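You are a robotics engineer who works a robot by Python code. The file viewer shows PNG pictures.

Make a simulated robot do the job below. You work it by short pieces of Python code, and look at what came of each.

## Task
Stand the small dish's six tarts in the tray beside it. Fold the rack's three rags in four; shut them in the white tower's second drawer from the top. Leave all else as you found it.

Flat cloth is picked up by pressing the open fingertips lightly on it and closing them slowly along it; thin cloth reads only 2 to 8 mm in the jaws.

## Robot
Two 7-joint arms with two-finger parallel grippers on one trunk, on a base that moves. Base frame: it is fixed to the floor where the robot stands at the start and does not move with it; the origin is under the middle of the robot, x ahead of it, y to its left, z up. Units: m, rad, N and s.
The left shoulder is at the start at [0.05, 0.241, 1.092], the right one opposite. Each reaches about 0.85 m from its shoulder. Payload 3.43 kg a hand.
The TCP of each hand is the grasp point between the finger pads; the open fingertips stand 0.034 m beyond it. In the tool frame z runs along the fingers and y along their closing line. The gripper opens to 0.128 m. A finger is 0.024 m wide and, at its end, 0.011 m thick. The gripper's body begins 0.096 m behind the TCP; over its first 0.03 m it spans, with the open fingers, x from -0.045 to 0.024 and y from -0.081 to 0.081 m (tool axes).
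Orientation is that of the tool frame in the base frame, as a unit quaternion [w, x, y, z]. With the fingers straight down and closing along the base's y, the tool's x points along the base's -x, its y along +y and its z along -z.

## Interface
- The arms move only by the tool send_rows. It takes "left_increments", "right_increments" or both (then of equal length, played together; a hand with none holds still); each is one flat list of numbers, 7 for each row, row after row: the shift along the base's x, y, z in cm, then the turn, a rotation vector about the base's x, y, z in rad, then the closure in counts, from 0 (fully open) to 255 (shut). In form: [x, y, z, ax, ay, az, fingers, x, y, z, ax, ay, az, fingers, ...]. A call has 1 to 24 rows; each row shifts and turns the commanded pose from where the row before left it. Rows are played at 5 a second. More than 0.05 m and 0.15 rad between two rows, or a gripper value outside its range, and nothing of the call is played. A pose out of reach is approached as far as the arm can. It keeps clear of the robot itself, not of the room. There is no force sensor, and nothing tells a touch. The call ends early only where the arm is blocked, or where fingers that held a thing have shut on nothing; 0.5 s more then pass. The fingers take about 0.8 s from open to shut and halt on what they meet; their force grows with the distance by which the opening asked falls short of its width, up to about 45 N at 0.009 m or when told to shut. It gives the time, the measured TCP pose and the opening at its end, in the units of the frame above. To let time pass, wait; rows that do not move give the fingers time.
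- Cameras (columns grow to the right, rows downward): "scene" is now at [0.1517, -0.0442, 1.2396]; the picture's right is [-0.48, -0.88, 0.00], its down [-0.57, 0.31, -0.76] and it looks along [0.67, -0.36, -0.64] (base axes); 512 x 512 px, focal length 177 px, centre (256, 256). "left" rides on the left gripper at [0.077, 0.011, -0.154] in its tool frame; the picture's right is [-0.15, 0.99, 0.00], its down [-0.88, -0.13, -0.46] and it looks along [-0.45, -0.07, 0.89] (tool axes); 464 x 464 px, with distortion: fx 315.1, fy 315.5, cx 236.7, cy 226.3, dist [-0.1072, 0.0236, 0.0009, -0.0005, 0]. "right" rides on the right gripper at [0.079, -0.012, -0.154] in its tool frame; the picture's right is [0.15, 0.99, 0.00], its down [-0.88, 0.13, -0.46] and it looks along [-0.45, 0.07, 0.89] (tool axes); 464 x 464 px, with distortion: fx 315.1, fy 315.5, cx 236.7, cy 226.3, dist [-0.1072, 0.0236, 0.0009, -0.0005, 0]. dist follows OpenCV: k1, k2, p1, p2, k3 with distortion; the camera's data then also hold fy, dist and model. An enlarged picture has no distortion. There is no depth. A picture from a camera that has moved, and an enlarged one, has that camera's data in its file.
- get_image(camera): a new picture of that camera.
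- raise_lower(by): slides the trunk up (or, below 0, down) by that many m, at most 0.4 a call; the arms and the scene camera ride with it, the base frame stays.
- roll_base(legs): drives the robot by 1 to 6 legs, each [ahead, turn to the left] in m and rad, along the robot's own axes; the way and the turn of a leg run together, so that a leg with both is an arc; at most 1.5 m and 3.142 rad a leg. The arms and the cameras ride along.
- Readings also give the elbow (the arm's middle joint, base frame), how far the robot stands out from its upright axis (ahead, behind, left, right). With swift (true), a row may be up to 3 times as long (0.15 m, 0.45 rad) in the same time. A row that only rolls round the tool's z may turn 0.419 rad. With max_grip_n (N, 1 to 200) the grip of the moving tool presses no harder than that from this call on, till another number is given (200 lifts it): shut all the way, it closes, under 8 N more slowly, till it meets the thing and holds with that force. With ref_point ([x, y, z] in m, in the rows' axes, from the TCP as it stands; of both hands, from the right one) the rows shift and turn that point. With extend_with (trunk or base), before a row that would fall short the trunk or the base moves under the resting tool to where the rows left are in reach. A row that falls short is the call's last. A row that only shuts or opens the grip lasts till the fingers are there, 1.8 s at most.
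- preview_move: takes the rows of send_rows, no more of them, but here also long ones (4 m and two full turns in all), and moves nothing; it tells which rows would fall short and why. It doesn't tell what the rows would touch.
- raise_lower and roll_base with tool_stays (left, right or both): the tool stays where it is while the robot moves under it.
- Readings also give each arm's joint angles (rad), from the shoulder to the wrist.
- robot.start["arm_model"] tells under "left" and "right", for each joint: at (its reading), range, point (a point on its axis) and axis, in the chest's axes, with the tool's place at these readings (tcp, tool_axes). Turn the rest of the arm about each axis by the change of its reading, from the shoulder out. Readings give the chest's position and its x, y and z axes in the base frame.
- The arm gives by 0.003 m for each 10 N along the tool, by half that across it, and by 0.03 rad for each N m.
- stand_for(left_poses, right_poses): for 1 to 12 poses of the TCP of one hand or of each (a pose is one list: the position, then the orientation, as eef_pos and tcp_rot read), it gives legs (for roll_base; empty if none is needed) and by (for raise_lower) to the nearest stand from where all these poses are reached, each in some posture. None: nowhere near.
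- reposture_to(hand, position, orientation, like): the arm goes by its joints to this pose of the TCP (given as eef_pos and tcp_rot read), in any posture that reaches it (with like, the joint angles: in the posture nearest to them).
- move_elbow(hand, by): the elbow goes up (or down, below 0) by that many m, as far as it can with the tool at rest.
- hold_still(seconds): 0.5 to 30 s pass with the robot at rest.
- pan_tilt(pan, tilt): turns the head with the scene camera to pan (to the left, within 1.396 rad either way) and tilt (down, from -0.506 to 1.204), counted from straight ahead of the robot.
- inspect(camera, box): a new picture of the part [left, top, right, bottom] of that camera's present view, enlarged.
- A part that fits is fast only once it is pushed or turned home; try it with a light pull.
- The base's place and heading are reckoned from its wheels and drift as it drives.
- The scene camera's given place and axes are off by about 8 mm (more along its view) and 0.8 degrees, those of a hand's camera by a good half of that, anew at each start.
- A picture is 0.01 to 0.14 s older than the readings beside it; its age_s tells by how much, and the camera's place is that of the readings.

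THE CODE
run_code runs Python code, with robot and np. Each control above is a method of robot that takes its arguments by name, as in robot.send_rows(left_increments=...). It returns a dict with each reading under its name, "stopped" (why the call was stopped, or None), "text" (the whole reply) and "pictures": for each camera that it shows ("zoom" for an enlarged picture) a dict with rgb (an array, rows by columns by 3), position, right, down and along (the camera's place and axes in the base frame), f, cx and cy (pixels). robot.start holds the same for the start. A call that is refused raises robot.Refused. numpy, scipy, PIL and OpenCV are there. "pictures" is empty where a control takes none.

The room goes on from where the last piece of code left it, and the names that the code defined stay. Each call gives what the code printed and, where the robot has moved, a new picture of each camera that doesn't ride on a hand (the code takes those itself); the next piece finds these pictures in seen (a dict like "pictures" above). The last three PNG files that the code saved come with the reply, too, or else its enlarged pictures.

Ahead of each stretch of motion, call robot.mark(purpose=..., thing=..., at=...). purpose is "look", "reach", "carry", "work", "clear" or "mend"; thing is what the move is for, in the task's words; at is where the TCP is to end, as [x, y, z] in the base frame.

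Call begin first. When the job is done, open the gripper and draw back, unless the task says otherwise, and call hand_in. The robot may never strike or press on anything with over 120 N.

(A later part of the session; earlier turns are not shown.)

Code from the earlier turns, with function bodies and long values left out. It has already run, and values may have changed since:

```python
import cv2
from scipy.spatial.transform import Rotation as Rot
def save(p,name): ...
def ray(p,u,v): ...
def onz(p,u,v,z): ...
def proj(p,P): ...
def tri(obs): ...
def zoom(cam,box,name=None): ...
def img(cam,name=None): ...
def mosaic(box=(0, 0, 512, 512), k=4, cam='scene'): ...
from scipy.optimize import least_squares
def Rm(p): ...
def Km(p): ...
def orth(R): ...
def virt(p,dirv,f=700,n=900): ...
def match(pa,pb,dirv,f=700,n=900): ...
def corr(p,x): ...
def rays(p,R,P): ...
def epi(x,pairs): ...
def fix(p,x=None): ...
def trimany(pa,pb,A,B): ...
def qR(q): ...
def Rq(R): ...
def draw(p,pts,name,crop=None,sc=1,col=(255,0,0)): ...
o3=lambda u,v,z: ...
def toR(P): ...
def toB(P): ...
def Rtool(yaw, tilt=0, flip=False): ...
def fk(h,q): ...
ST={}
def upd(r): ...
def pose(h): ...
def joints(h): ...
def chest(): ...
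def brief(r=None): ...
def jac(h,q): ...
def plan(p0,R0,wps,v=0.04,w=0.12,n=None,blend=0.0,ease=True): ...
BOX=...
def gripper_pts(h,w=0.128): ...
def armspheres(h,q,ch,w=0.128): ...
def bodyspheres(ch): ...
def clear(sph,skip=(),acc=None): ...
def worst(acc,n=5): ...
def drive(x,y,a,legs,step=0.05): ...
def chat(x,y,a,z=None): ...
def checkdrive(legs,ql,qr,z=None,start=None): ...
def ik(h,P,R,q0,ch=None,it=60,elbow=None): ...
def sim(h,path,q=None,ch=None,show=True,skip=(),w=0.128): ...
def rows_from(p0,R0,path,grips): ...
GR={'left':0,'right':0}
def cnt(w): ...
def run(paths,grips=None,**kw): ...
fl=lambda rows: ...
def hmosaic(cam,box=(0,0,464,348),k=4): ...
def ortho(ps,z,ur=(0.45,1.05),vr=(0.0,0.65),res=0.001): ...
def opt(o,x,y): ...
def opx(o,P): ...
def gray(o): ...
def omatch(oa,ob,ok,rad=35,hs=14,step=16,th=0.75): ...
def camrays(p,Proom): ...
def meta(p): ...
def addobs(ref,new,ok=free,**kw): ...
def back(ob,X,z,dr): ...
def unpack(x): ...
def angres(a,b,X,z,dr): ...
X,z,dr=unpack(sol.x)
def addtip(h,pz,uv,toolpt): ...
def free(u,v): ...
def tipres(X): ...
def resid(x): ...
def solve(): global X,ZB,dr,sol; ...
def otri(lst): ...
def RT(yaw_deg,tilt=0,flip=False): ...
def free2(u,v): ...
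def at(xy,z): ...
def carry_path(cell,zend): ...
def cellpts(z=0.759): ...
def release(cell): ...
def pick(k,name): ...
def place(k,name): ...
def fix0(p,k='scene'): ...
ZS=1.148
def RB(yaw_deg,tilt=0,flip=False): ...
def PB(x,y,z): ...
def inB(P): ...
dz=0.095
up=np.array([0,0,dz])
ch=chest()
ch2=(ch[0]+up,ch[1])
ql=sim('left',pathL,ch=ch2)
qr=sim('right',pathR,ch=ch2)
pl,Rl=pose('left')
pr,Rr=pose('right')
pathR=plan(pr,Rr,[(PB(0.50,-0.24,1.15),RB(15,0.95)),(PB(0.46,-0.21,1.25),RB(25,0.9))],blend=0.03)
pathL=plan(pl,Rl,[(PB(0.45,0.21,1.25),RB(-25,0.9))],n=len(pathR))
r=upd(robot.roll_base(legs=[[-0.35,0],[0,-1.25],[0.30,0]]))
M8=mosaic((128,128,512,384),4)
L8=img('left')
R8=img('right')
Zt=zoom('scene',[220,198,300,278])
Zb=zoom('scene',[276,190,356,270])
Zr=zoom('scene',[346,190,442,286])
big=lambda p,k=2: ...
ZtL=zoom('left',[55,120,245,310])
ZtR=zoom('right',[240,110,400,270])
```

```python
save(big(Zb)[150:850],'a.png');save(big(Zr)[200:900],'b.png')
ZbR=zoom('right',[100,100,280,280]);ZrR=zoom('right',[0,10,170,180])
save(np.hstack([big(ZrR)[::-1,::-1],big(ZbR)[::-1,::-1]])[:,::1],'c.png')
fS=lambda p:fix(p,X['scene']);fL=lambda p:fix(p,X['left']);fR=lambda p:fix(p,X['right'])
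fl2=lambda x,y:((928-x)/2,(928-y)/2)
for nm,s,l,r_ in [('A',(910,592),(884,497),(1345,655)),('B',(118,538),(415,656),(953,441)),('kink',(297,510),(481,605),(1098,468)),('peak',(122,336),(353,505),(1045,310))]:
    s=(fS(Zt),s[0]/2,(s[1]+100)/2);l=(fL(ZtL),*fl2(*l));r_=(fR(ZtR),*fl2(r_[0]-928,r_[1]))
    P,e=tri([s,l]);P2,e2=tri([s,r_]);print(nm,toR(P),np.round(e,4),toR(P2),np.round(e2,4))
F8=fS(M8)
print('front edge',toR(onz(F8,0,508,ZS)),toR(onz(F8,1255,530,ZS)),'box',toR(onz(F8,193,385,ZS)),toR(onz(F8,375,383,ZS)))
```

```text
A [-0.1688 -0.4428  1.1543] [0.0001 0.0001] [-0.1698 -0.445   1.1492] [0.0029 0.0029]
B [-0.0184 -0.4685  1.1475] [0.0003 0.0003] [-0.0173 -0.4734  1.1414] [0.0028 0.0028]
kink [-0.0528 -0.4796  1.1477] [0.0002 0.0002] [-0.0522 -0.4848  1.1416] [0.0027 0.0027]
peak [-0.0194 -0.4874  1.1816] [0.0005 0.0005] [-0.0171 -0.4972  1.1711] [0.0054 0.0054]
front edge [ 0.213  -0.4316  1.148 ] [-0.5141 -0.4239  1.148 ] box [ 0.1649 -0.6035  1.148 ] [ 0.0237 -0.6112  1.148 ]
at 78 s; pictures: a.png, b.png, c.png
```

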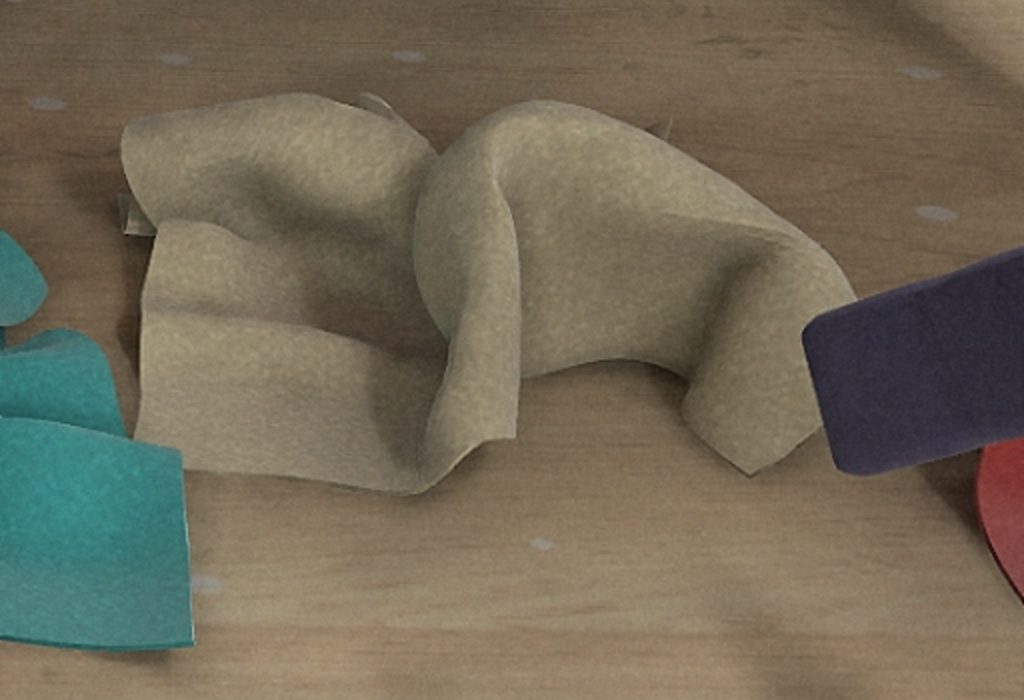

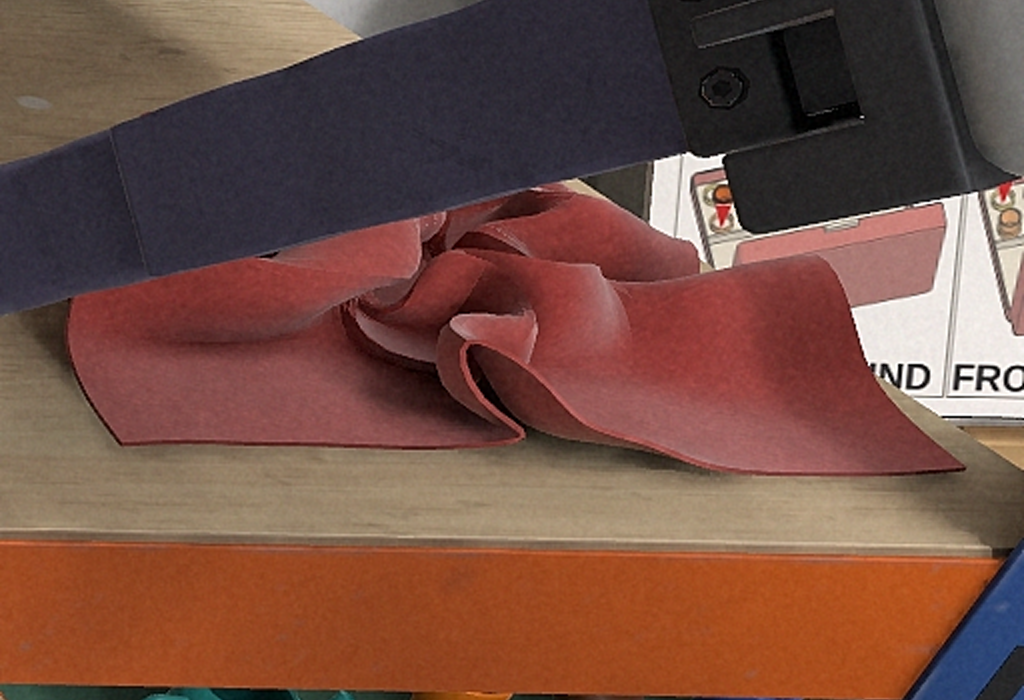

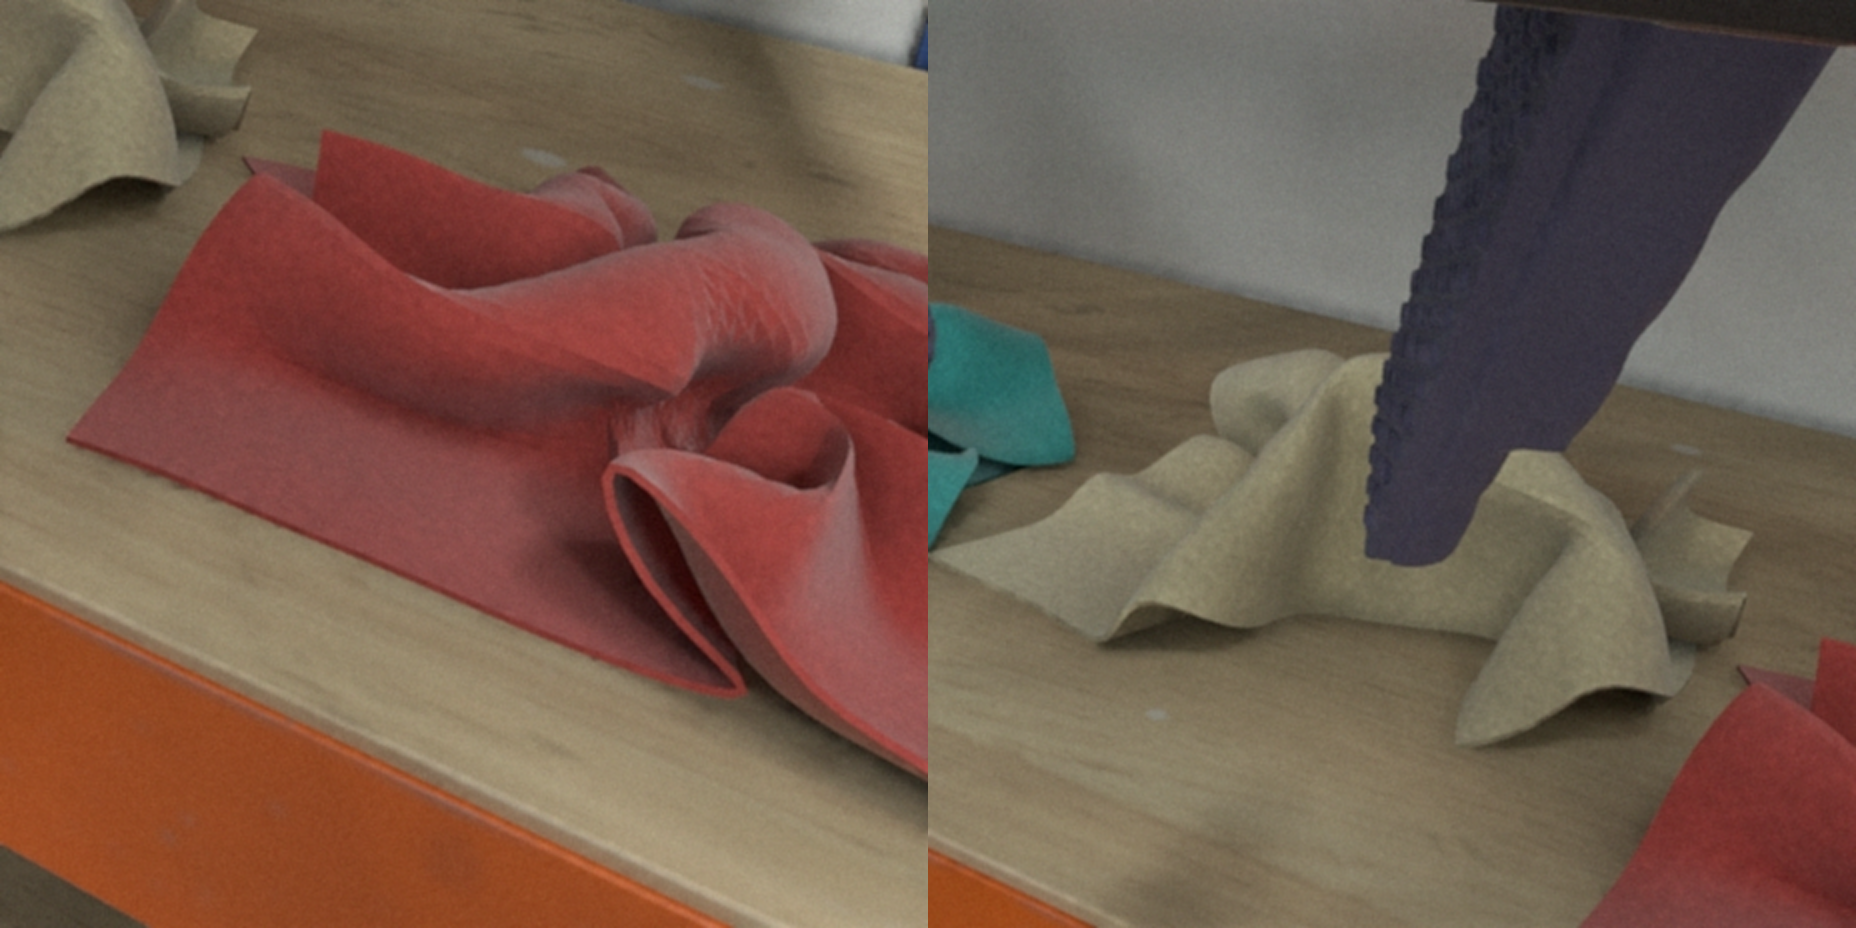

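```python
zfR=zoom('right',[150,130,320,300],'a.png')
S_=lambda x,y:(fS(Zt),x/2,(y+100)/2);L_=lambda x,y:(fL(ZtL),*fl2(x,y))
edge=[((910,592),(884,497)),((297,510),(481,605)),((352,475),(522,548)),((172,362),(398,507)),((262,488),(478,597)),((118,538),(415,656))]
E=[]
for s,l in edge:
    P,e=tri([S_(*s),L_(*l)]);E.append(P);print(toR(P),np.round(e,4))
print(np.linalg.norm(np.diff(E,axis=0),axis=1),np.linalg.norm(np.diff(E,axis=0),axis=1).sum())
for uv in [(248,580),(330,632),(22,535)]: print(toR(onz(*L_(*uv),ZS+0.001)))
save(np.hstack([ortho(fS(Zt),ZS+0.002,(-0.2,0.04),(-0.66,-0.41),0.0004)['rgb'],ortho(fL(ZtL),ZS+0.002,(-0.2,0.04),(-0.66,-0.41),0.0004)['rgb']]),'b.png')
```

```text
[-0.1688 -0.4428  1.1543] [0.0001 0.0001]
[-0.0528 -0.4796  1.1477] [0.0002 0.0002]
[-0.0641 -0.4749  1.16  ] [0.0009 0.0009]
[-0.0294 -0.4824  1.1792] [0.0001 0.0001]
[-0.0464 -0.475   1.154 ] [0.0014 0.0014]
[-0.0184 -0.4685  1.1475] [0.0003 0.0003]
[0.1219 0.0174 0.0404 0.0313 0.0295] 0.24044581381102023
[-0.0234 -0.5373  1.149 ]
[-0.0125 -0.4914  1.149 ]
[-0.0029 -0.6284  1.149 ]
at 78 s; pictures: a.png, b.png
```

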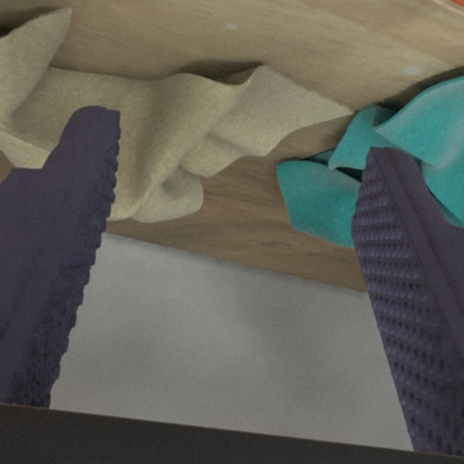

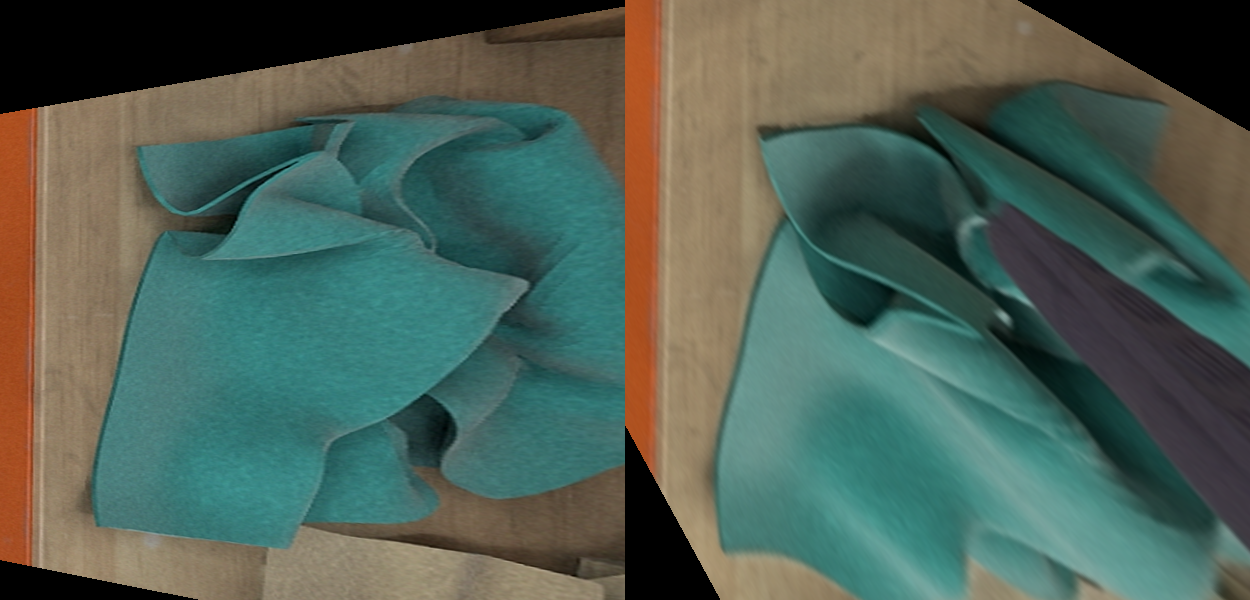

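```python
oa=ortho(fS(Zt),ZS+0.002,(-0.2,0.04),(-0.66,-0.41),0.0004);ob=ortho(fL(ZtL),ZS+0.002,(-0.2,0.04),(-0.66,-0.41),0.0004)
print('spot',otri([(fS(Zt),oa,405,47),(fL(ZtL),ob,400,28)]))
w=ST['right_width'];p,R=pose('right')
R_=lambda Z,x,y:(Z,*fl2(x,y))
known=[(E[0],R_(ZtR,1345-928,655)),(E[-1],R_(ZtR,953-928,441)),(E[1],R_(ZtR,1098-928,468))]
tipsR=[(p+R@np.array([0.012,-w/2,0.034]),(zfR,120,110)),(p+R@np.array([0.012,w/2,0.034]),(zfR,369,146))]
pl_=[((fS(Zb),541/2,(544+150)/2),(zfR,231,27)),((fS(Zt),925/2,(531+100)/2),(zfR,411,71)),((fS(Zr),121/2,(444+200)/2),R_(ZrR,68,440)),((fS(Zr),524/2,(437+200)/2),R_(ZrR,745,692)),((fS(Zb),936/2,(213+150)/2),R_(ZrR,546,157)),((fS(Zb),921/2,(73+150)/2),R_(ZrR,701,82)),((fS(Zb),751/2,(476+150)/2),R_(ZbR,1457-928,745))]
def rr(x):
    out=[]
    def e(P,ob,s):
        q=fix(ob[0],x[:6]);return (proj(q,P)[0]-ob[1:])/q['f']/s
    for P,ob in known: out+=list(e(P,ob,0.003))
    for P,ob in tipsR: out+=list(e(P,ob,np.array([0.002,0.005])))
    for s,ob in pl_: out+=list(e(onz(*s,x[6]),ob,0.003))
    return np.r_[out,x[:6]/np.array([.007]*3+[.004,.004,.007]),(x[6]-1.147)/0.002]
s_=least_squares(rr,np.r_[np.zeros(6),1.147],loss='soft_l1');print(s_.x,s_.fun.round(1))
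X['right']=s_.x[:6].copy()
```

```text
spot (array([ 0.0231, -0.5806,  1.1458]), 0.0)
[-0.0032  0.0017  0.0007 -0.0012  0.0069 -0.0069  1.1473] [-0.9  0.9 -0.8 -0.4 -0.  -0.4  2.9  0.1 -0.4 -0.3  1.4  0.6  0.6  0.7
 -1.   0.5 -9.  -3.1  2.5  0.3  2.4  0.1 -0.4 -0.2 -0.5  0.2  0.1 -0.3
  1.7 -1.   0.2]
at 78 s; pictures: none, as the robot has not moved
```

```python
ZS=1.1465;BOX['shelf']=([-0.58,-0.88,1.104],[0.355,-0.425,ZS])
def tcp_for(Croom,R):
    """TCP so that the lowest edge of the fingertips is at Croom"""
    sx=0.009*np.sign(-R[2,0]) if abs(R[2,0])>0.03 else 0
    return toB(Croom)+np.array([0,0,0.003])-R@np.array([sx,0,0.031])
RA=RT(-20,np.radians(42));CA=np.array([-0.155,-0.463,ZS])
gA=tcp_for(CA,RA);hov=gA+np.array([0,0,0.028])
path=plan(*pose('right'),[(hov+toB([-0.01,0.0,0.02]),RA),(hov,RA)],v=0.03,blend=0.015)
q=sim('right',path,w=0.044);sim('right',[(gA,RA)],q,w=0.044)
robot.mark(purpose='reach',thing='teal rag',at=list(gA))
r=run({'right':path},{'right':cnt(0.044)});brief(r)
def tipline(h,w=None,z=None):
    p,R=pose(h);w=ST[h+'_width'] if w is None else w
    P=np.array([p+R@np.array([0.010,s*(w/2+t),0.033]) for s in(-1,1) for t in(0,0.005,0.011)])
    if z is not None:P[:,2]=z
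    return P
a=fS(zoom('scene',[240,190,330,280]));b=fR(zoom('right',[130,90,350,310]))
draw(a,np.r_[tipline('right'),tipline('right',z=ZS)],'a.png',sc=1.7);draw(b,np.r_[tipline('right'),tipline('right',z=ZS)],'b.png',sc=1.7)
```

```text
0 tcp [-0.285 -0.392  1.249] elb [-0.499 -0.213  1.127] wr [-0.369 -0.229  1.397] [ 1.1   0.61 -0.18  2.22  1.16 -1.98  0.45] 0.0
1 tcp [-0.269 -0.402  1.246] elb [-0.491 -0.218  1.126] wr [-0.368 -0.251  1.398] [ 1.11  0.58 -0.2   2.14  1.2  -1.95  0.35] 0.0
2 tcp [-0.253 -0.412  1.242] elb [-0.483 -0.224  1.127] wr [-0.365 -0.275  1.399] [ 1.12  0.55 -0.23  2.07  1.23 -1.92  0.25] 0.0
3 tcp [-0.238 -0.421  1.239] elb [-0.473 -0.231  1.13 ] wr [-0.361 -0.3    1.4  ] [ 1.14  0.51 -0.26  1.98  1.26 -1.9   0.15] 0.0
4 tcp [-0.222 -0.431  1.236] elb [-0.462 -0.239  1.134] wr [-0.354 -0.326  1.401] [ 1.17  0.47 -0.3   1.88  1.29 -1.88  0.04] 0.0
5 tcp [-0.206 -0.441  1.232] elb [-0.45  -0.247  1.14 ] wr [-0.346 -0.354  1.401] [ 1.2   0.43 -0.33  1.78  1.32 -1.88 -0.08] 0.0
6 tcp [-0.191 -0.451  1.229] elb [-0.437 -0.255  1.148] wr [-0.336 -0.382  1.402] [ 1.24  0.39 -0.37  1.66  1.35 -1.88 -0.19] 0.0
7 tcp [-0.175 -0.458  1.219] elb [-0.425 -0.261  1.15 ] wr [-0.323 -0.404  1.394] [ 1.25  0.35 -0.4   1.58  1.36 -1.87 -0.29] 0.0
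8 tcp [-0.168 -0.458  1.207] elb [-0.423 -0.259  1.141] wr [-0.317 -0.404  1.382] [ 1.22  0.34 -0.41  1.6   1.34 -1.85 -0.29] 0.0
right err 0.0 q [ 1.22  0.34 -0.41  1.6   1.34 -1.85 -0.29] elb [-0.423 -0.259  1.141] [('shelfup', 'r.wrist', 0.012), ('shelfup', 'r.fore', 0.019), ('shelf', 'r.finger', 0.027), ('shelf', 'r.fore', 0.086), ('shelfup', 'r.body', 0.095)]
0 tcp [-0.168 -0.458  1.179] elb [-0.428 -0.25   1.121] wr [-0.317 -0.404  1.354] [ 1.14  0.36 -0.41  1.64  1.32 -1.81 -0.31] 0.0
right err 0.0 q [ 1.14  0.36 -0.41  1.64  1.32 -1.81 -0.31] elb [-0.428 -0.25   1.121] [('shelf', 'r.finger', -0.001), ('shelfup', 'r.wrist', 0.051), ('shelfup', 'r.fore', 0.058), ('shelf', 'r.cam', 0.071), ('shelf', 'r.fore', 0.08)]
stopped: None  t 80.6
left uvz [ 0.1275 -0.3821  1.2518] z-axis [-0.34  -0.707 -0.62 ] y-axis [ 0.902 -0.431 -0.003] w 0.0604 elbow [ 0.436 -0.126  1.224] q [ 1.445  1.152 -0.702  2.272  1.464 -1.468  0.66 ]
right uvz [-0.1675 -0.4579  1.207 ] z-axis [ 0.626 -0.229 -0.746] y-axis [ 0.341  0.94  -0.002] w 0.0439 elbow [-0.448 -0.254  1.159] q [ 1.274  0.436 -0.539  1.595  1.449 -1.744 -0.264]
base uv [-0.0808  0.0709] head -90.9 chest z 1.2258 out [0.58, 0.28, 0.59, 0.43]
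at 81 s; pictures: scene, a.png, b.png
```

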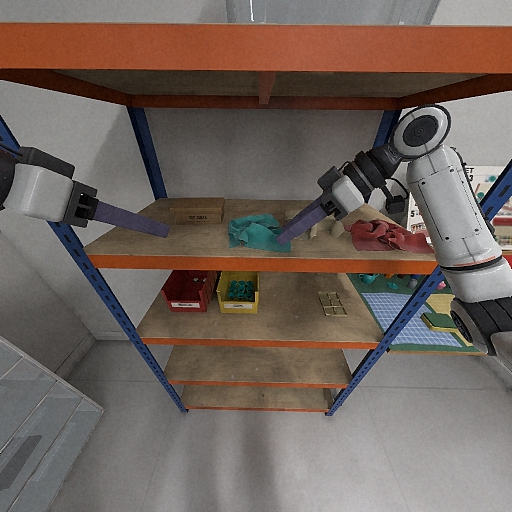

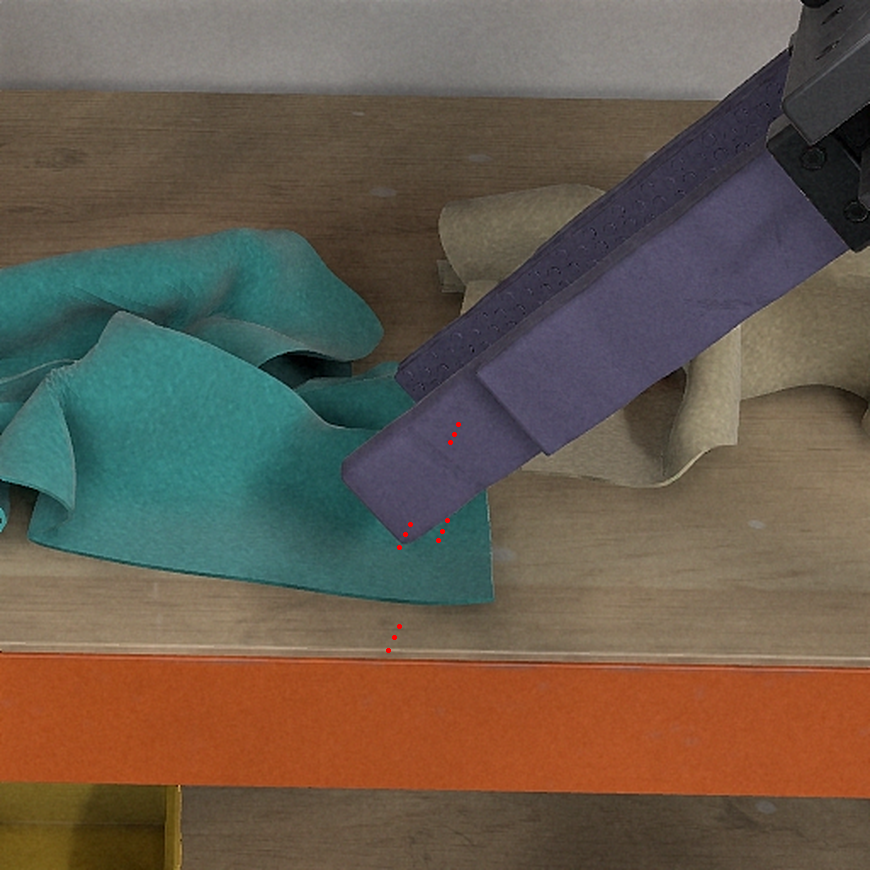

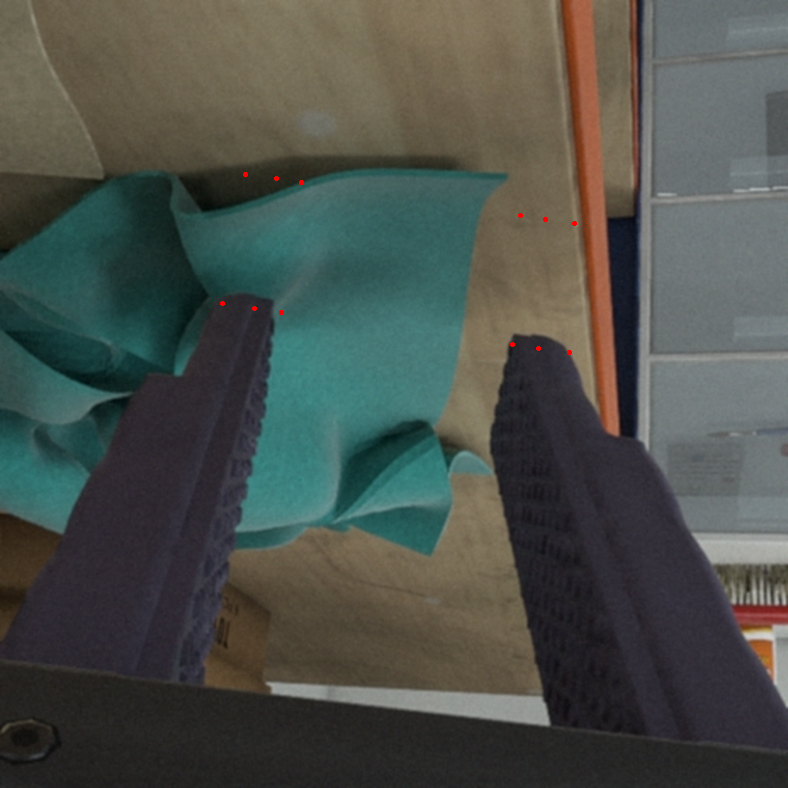

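```python
def pinch(hs,w0,n=5):
    ws=list(np.linspace(w0,0.013,n)[1:])+[0]
    return run({h:[pose(h)]*len(ws) for h in hs},{h:[cnt(w) for w in ws] for h in hs})
g=gA+toB([0.002,0,-0.0025])
robot.mark(purpose='reach',thing='teal rag',at=list(g))
r=run({'right':[(g+[0,0,0.016],RA),(g+[0,0,0.006],RA),(g+[0,0,0.001],RA),(g,RA)]})
print('cmd',toR(g),'meas',toR(pose('right')[0]),ST['right_width'])
b1=zoom('right',[150,110,330,290])
ws=[0.036,0.028,0.020,0.013,0]
r=upd(robot.send_rows(right_increments=fl([[0,0,0,0,0,0,cnt(w)] for w in ws])));GR['right']=255;brief(r)
b2=zoom('right',[150,110,330,290]);save(np.hstack([b1['rgb'],b2['rgb']]),'b.png');a=zoom('scene',[220,190,310,280]);save(big(a,1.7),'a.png')
```

```text
cmd [-0.1662 -0.4582  1.1761] meas [-0.1664 -0.4579  1.1805] 0.0439
stopped: None  t 84.0
left uvz [ 0.1275 -0.3816  1.2519] z-axis [-0.343 -0.706 -0.619] y-axis [ 0.901 -0.434 -0.004] w 0.0604 elbow [ 0.436 -0.126  1.224] q [ 1.443  1.152 -0.702  2.272  1.464 -1.468  0.66 ]
right uvz [-0.1666 -0.4585  1.1807] z-axis [ 0.638 -0.237 -0.732] y-axis [ 0.343  0.939 -0.006] w 0.002 elbow [-0.453 -0.245  1.138] q [ 1.194  0.459 -0.538  1.642  1.429 -1.691 -0.286]
base uv [-0.0808  0.0709] head -90.9 chest z 1.2258 out [0.58, 0.28, 0.59, 0.44]
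at 84 s; pictures: scene, b.png, a.png
```

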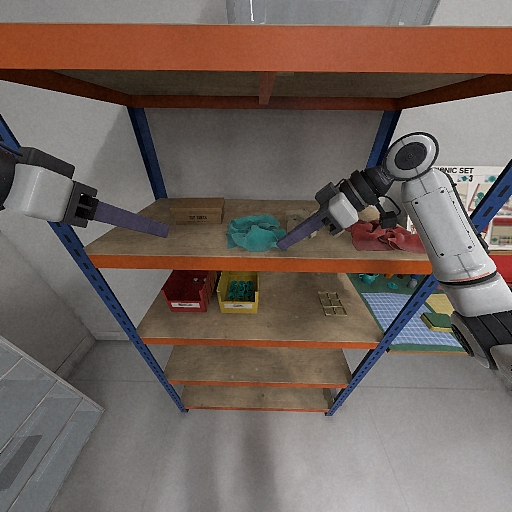

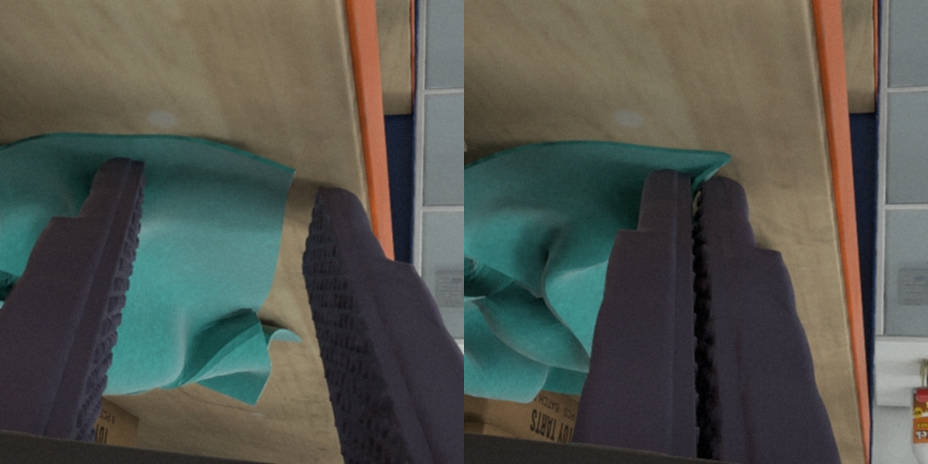

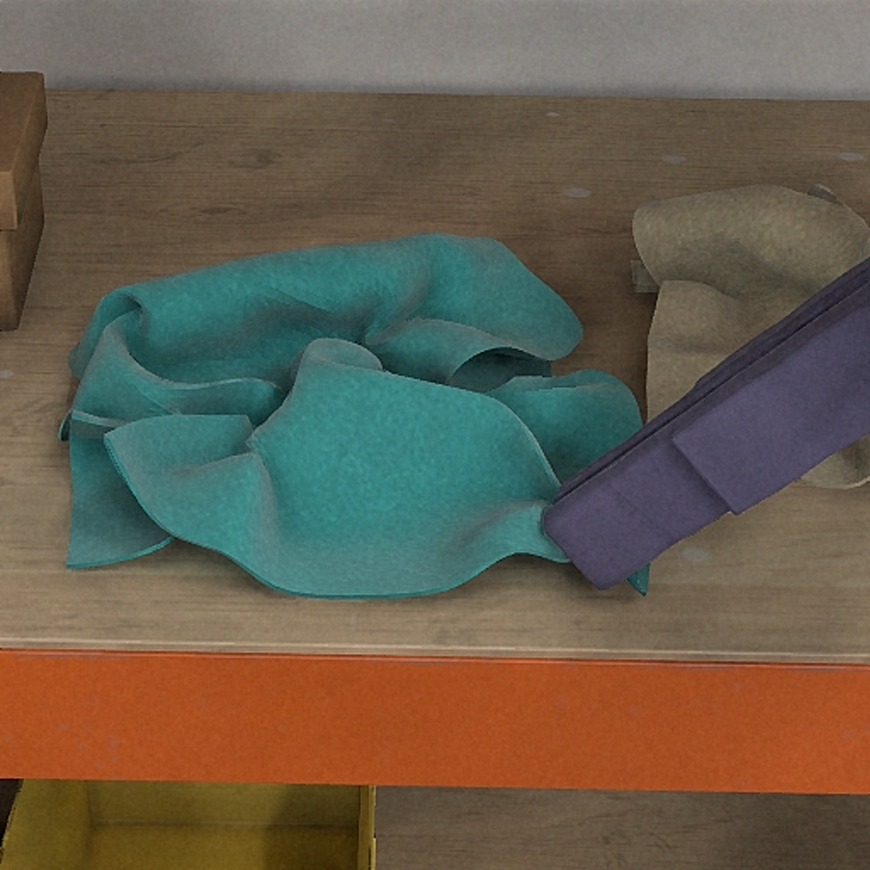

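```python
CMD={'right':(g.copy(),RA.copy())}
def base(h):
    p,R=pose(h)
    if h in CMD and np.linalg.norm(CMD[h][0]-p)<0.015 and Rot.from_matrix(CMD[h][1]@R.T).magnitude()<0.08: return CMD[h]
    return p,R
def run(paths,grips=None,**kw):
    grips=grips or {};n=max(len(p) for p in paths.values());rows={}
    for h,path in paths.items():
        path=list(path)+[path[-1]]*(n-len(path))
        g=grips.get(h,GR[h]);g=[g]*n if np.isscalar(g) else list(g)+[g[-1]]*(n-len(g))
        rows[h]=rows_from(*base(h),path,g);GR[h]=g[-1]
    for i in range(0,n,24):
        r=upd(robot.send_rows(**{h+'_increments':fl(rows[h][i:i+24]) for h in rows},**kw))
        if r['stopped']: print('STOPPED',r['stopped']);break
    for h,path in paths.items():
        CMD[h]=(np.array(path[-1][0]),np.array(path[-1][1]));d=toR(pose(h)[0]-CMD[h][0])
        if np.linalg.norm(d)>0.0012: print(h,'off by mm',(d*1000).round(1))
    return r
def pinch(hs,w0,n=5):
    ws=list(np.linspace(w0,0.013,n)[1:])+[0]
    return run({h:[base(h)]*len(ws) for h in hs},{h:[cnt(w) for w in ws] for h in hs})
Za=fS(zoom('scene',[220,205,280,265]));Zl=fL(zoom('left',[90,130,240,280]))
save(np.hstack([big(Za,928/512),big(Zl)[::-1,::-1]]),'a.png')
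```

```text
at 84 s; pictures: a.png
```

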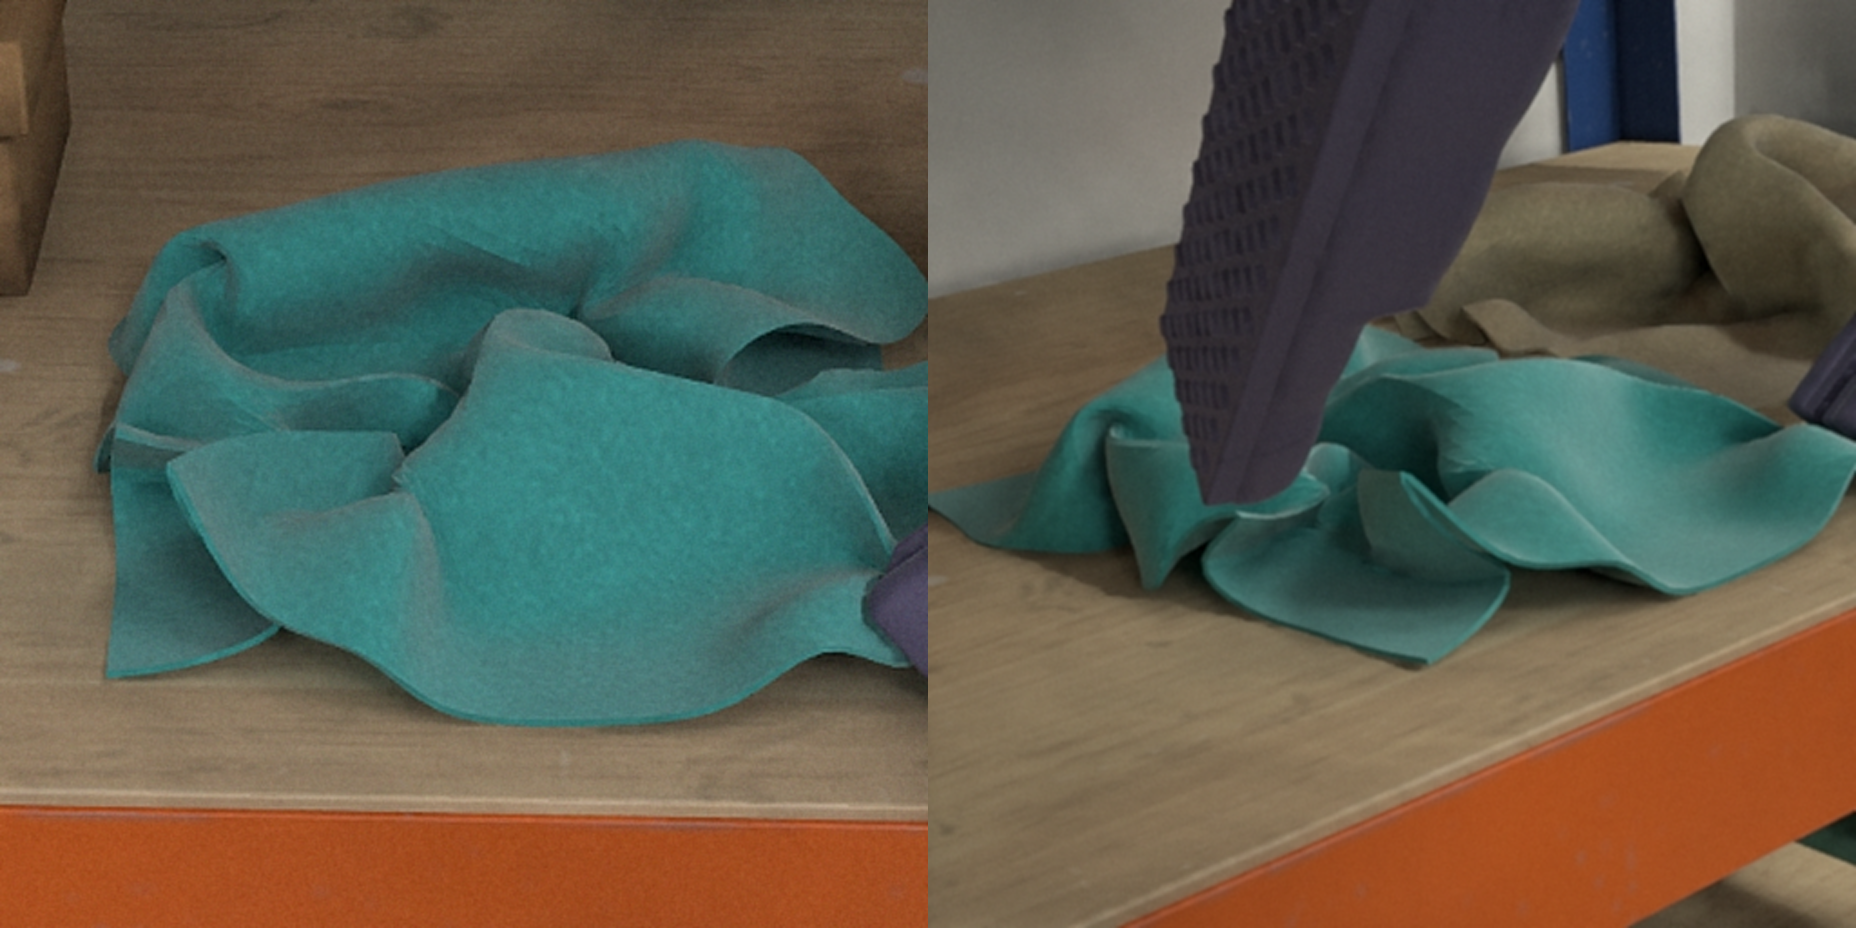

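```python
k=512/928
def T2(s,l): 
    P,e=tri([(Za,s[0]*k,s[1]*k),(Zl,*fl2(l[0]-928,l[1]))]);return toR(P),round(e[0],4)
print('B',T2((107,678),(1428,664)));print('loop top',T2((168,465),(1403,472)));print('curl',T2((281,626),(1507,575)));print('side top',T2((115,428),(1237,516)))
for uv in [(1330,640),(1270,620),(1215,590)]: print(toR(onz(Zl,*fl2(uv[0]-928,uv[1]),ZS+0.001)))
for uv in [(113,600),(117,540),(113,490)]: print(toR(onz(Za,uv[0]*k,uv[1]*k,ZS+0.001)))
RBl=RT(-170,np.radians(48));CB=np.array([-0.0265,-0.478,ZS+0.002])
gB=tcp_for(CB,RBl)
path=plan(*base('left'),[(gB+toB([0.035,0.003,0.03]),RBl),(gB+toB([0.004,0,0.009]),RBl)],v=0.03,blend=0.012)
q=sim('left',path,w=0.042);sim('left',[(gB,RBl)],q,w=0.042)
```

```text
B (array([-0.0133, -0.4635,  1.1479]), 0.0001)
loop top (array([-0.0236, -0.4774,  1.1792]), 0.0)
curl (array([-0.0411, -0.4695,  1.1552]), 0.0005)
side top (array([-0.0097, -0.5111,  1.1677]), 0.0007)
[-0.0097 -0.4856  1.1475]
[-0.0088 -0.502   1.1475]
[-0.0121 -0.5234  1.1475]
[-0.0107 -0.4889  1.1475]
[-0.0086 -0.5093  1.1475]
[-0.0054 -0.5275  1.1475]
0 tcp [ 0.122 -0.387  1.249] elb [ 0.435 -0.127  1.221] wr [ 0.211 -0.225  1.396] [ 1.42  1.14 -0.7   2.24  1.48 -1.43  0.59] 0.0
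1 tcp [ 0.11  -0.397  1.244] elb [ 0.43  -0.135  1.215] wr [ 0.215 -0.247  1.393] [ 1.39  1.12 -0.71  2.18  1.52 -1.39  0.45] 0.0
2 tcp [ 0.098 -0.408  1.24 ] elb [ 0.424 -0.145  1.209] wr [ 0.218 -0.27   1.389] [ 1.37  1.08 -0.72  2.11  1.57 -1.36  0.31] 0.0
3 tcp [ 0.086 -0.418  1.235] elb [ 0.416 -0.157  1.204] wr [ 0.22  -0.295  1.385] [ 1.36  1.03 -0.73  2.03  1.62 -1.34  0.17] 0.0
4 tcp [ 0.075 -0.428  1.23 ] elb [ 0.405 -0.171  1.199] wr [ 0.22  -0.321  1.382] [ 1.35  0.97 -0.74  1.94  1.67 -1.35  0.03] 0.0
5 tcp [ 0.063 -0.439  1.225] elb [ 0.393 -0.186  1.196] wr [ 0.218 -0.349  1.378] [ 1.35  0.91 -0.75  1.84  1.71 -1.37 -0.12] 0.0
6 tcp [ 0.051 -0.449  1.22 ] elb [ 0.377 -0.202  1.193] wr [ 0.214 -0.377  1.375] [ 1.35  0.84 -0.77  1.74  1.76 -1.4  -0.26] 0.0
7 tcp [ 0.039 -0.46   1.215] elb [ 0.36  -0.218  1.193] wr [ 0.208 -0.406  1.371] [ 1.37  0.76 -0.78  1.62  1.79 -1.45 -0.4 ] 0.0
8 tcp [ 0.027 -0.47   1.21 ] elb [ 0.34  -0.234  1.194] wr [ 0.2   -0.436  1.367] [ 1.39  0.68 -0.8   1.49  1.83 -1.5  -0.54] 0.0
9 tcp [ 0.006 -0.474  1.196] elb [ 0.328 -0.241  1.189] wr [ 0.178 -0.444  1.353] [ 1.37  0.63 -0.83  1.47  1.8  -1.47 -0.55] 0.0
10 tcp [-0.006 -0.475  1.188] elb [ 0.323 -0.244  1.185] wr [ 0.167 -0.445  1.346] [ 1.36  0.61 -0.84  1.48  1.78 -1.45 -0.54] 0.0
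left err 0.0 q [ 1.36  0.61 -0.84  1.48  1.78 -1.45 -0.54] elb [ 0.323 -0.244  1.185] [('shelf', 'l.finger', 0.01), ('shelfup', 'l.wrist', 0.034), ('post', 'l.fore', 0.039), ('shelfup', 'l.fore', 0.041), ('post', 'l.wrist', 0.056)]
0 tcp [-0.01  -0.475  1.179] elb [ 0.322 -0.243  1.181] wr [ 0.163 -0.445  1.337] [ 1.35  0.61 -0.84  1.49  1.77 -1.43 -0.54] 0.0
left err 0.0 q [ 1.35  0.61 -0.84  1.49  1.77 -1.43 -0.54] elb [ 0.322 -0.243  1.181] [('shelf', 'l.finger', 0.001), ('shelf', 'l.cam', 0.053), ('post', 'l.fore', 0.056), ('tartbox', 'l.body', 0.056), ('shelfup', 'l.wrist', 0.066)]
at 84 s; pictures: none, as the robot has not moved
```

```python
RBl=RT(-174,np.radians(48));CB=np.array([-0.0215,-0.4745,ZS+0.002])
gB=tcp_for(CB,RBl)-[0,0,0.003]
path=plan(*base('left'),[(gB+toB([0.035,0.003,0.032]),RBl),(gB+toB([0.004,0,0.012]),RBl)],v=0.03,blend=0.012)+[(gB+[0,0,0.004],RBl),(gB,RBl)]
sim('left',path,w=0.038,show=False)
robot.mark(purpose='reach',thing='teal rag',at=list(gB))
r=run({'left':path},{'left':cnt(0.038)})
a=zoom('scene',[200,190,310,300]);b=zoom('left',[140,110,340,310]);save(np.hstack([big(a,928/512),big(b)[::-1,::-1]]),'a.png');brief(r)
```

```text
left err 0.0 q [ 1.34  0.6  -0.84  1.44  1.81 -1.47 -0.64] elb [ 0.32  -0.245  1.18 ] [('shelf', 'l.finger', -0.002), ('post', 'l.fore', 0.032), ('shelfup', 'l.wrist', 0.033), ('shelfup', 'l.fore', 0.04), ('post', 'l.wrist', 0.047)]
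left off by mm [-0.4  0.3  4. ]
stopped: None  t 86.8
left uvz [-0.005  -0.4724  1.1799] z-axis [-0.744 -0.083 -0.663] y-axis [ 0.104 -0.995  0.008] w 0.0384 elbow [ 0.321 -0.245  1.18 ] q [ 1.346  0.604 -0.831  1.449  1.813 -1.471 -0.635]
right uvz [-0.1666 -0.4584  1.1807] z-axis [ 0.638 -0.237 -0.732] y-axis [ 0.343  0.939 -0.006] w 0.002 elbow [-0.453 -0.245  1.138] q [ 1.192  0.459 -0.538  1.644  1.428 -1.691 -0.286]
base uv [-0.0808  0.0709] head -90.9 chest z 1.226 out [0.6, 0.28, 0.48, 0.44]
at 87 s; pictures: scene, a.png
```

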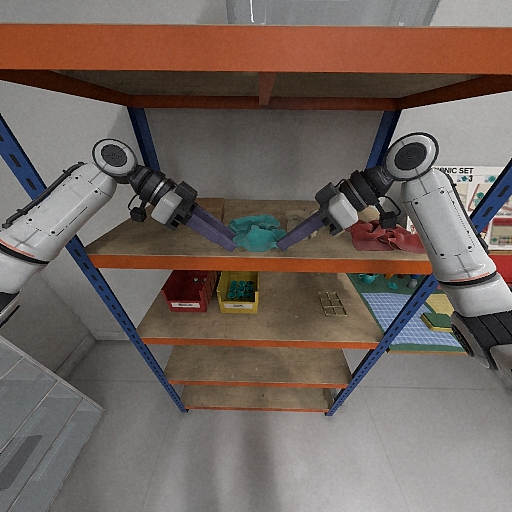

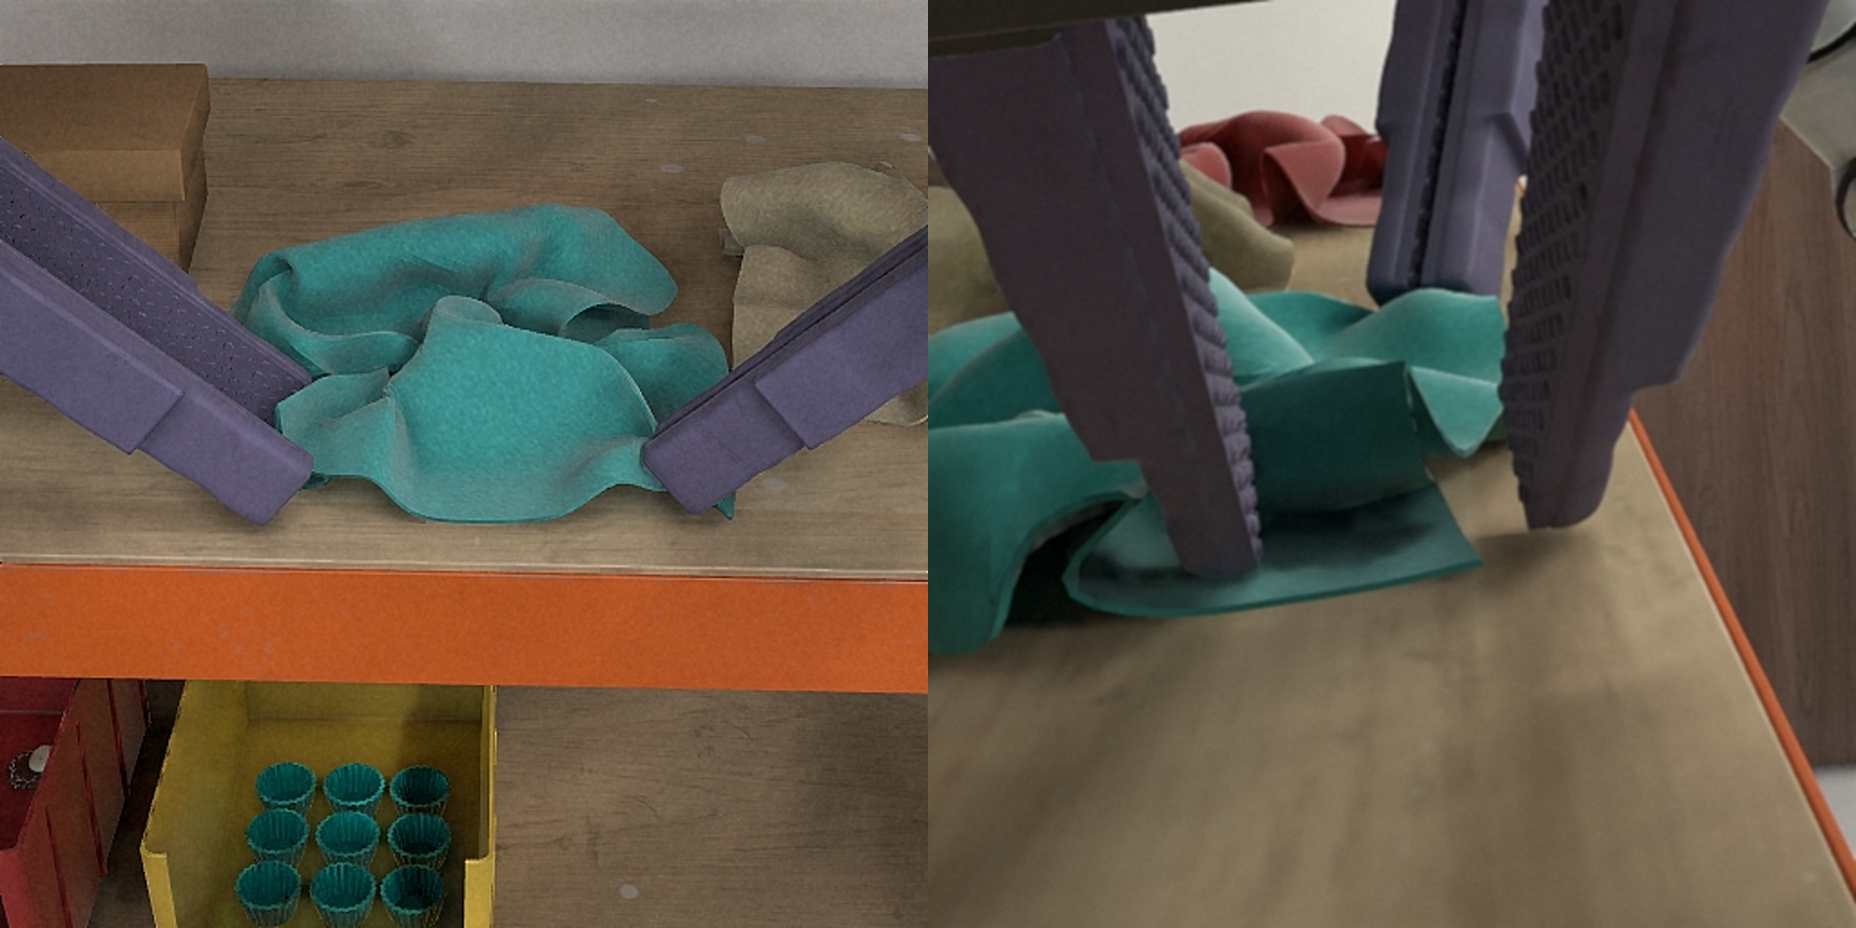

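```python
p,R=base('right')
path=plan(p,R,[(p+toB([-0.01,0.002,0.015]),RA),(p+toB([-0.06,0.018,0.028]),RT(-15,np.radians(48)))],v=0.016,blend=0.008)
sim('right',path,w=0.002,show=False)
robot.mark(purpose='work',thing='teal rag',at=list(path[-1][0]))
r=run({'right':path})
a=zoom('scene',[200,190,310,300]);b=zoom('left',[140,110,340,310]);save(np.hstack([big(a,928/512),big(b)[::-1,::-1]]),'a.png');brief(r)
```

```text
right err 0.0 q [ 1.14  0.58 -0.39  1.64  1.61 -1.74 -0.44] elb [-0.489 -0.222  1.134] [('shelf', 'r.finger', 0.002), ('shelfup', 'r.wrist', 0.04), ('shelfup', 'r.fore', 0.047), ('shelf', 'r.cam', 0.074), ('post2', 'r.fore', 0.082)]
stopped: None  t 88.4
left uvz [-0.0049 -0.4724  1.1799] z-axis [-0.744 -0.085 -0.662] y-axis [ 0.105 -0.994  0.01 ] w 0.0384 elbow [ 0.321 -0.245  1.18 ] q [ 1.342  0.607 -0.829  1.452  1.813 -1.468 -0.634]
right uvz [-0.2268 -0.44    1.204 ] z-axis [ 0.72  -0.196 -0.665] y-axis [0.263 0.965 0.001] w 0.0019 elbow [-0.49  -0.222  1.133] q [ 1.14   0.579 -0.382  1.642  1.606 -1.742 -0.431]
base uv [-0.0807  0.0709] head -90.9 chest z 1.2259 out [0.6, 0.28, 0.48, 0.48]
at 88 s; pictures: scene, a.png
```

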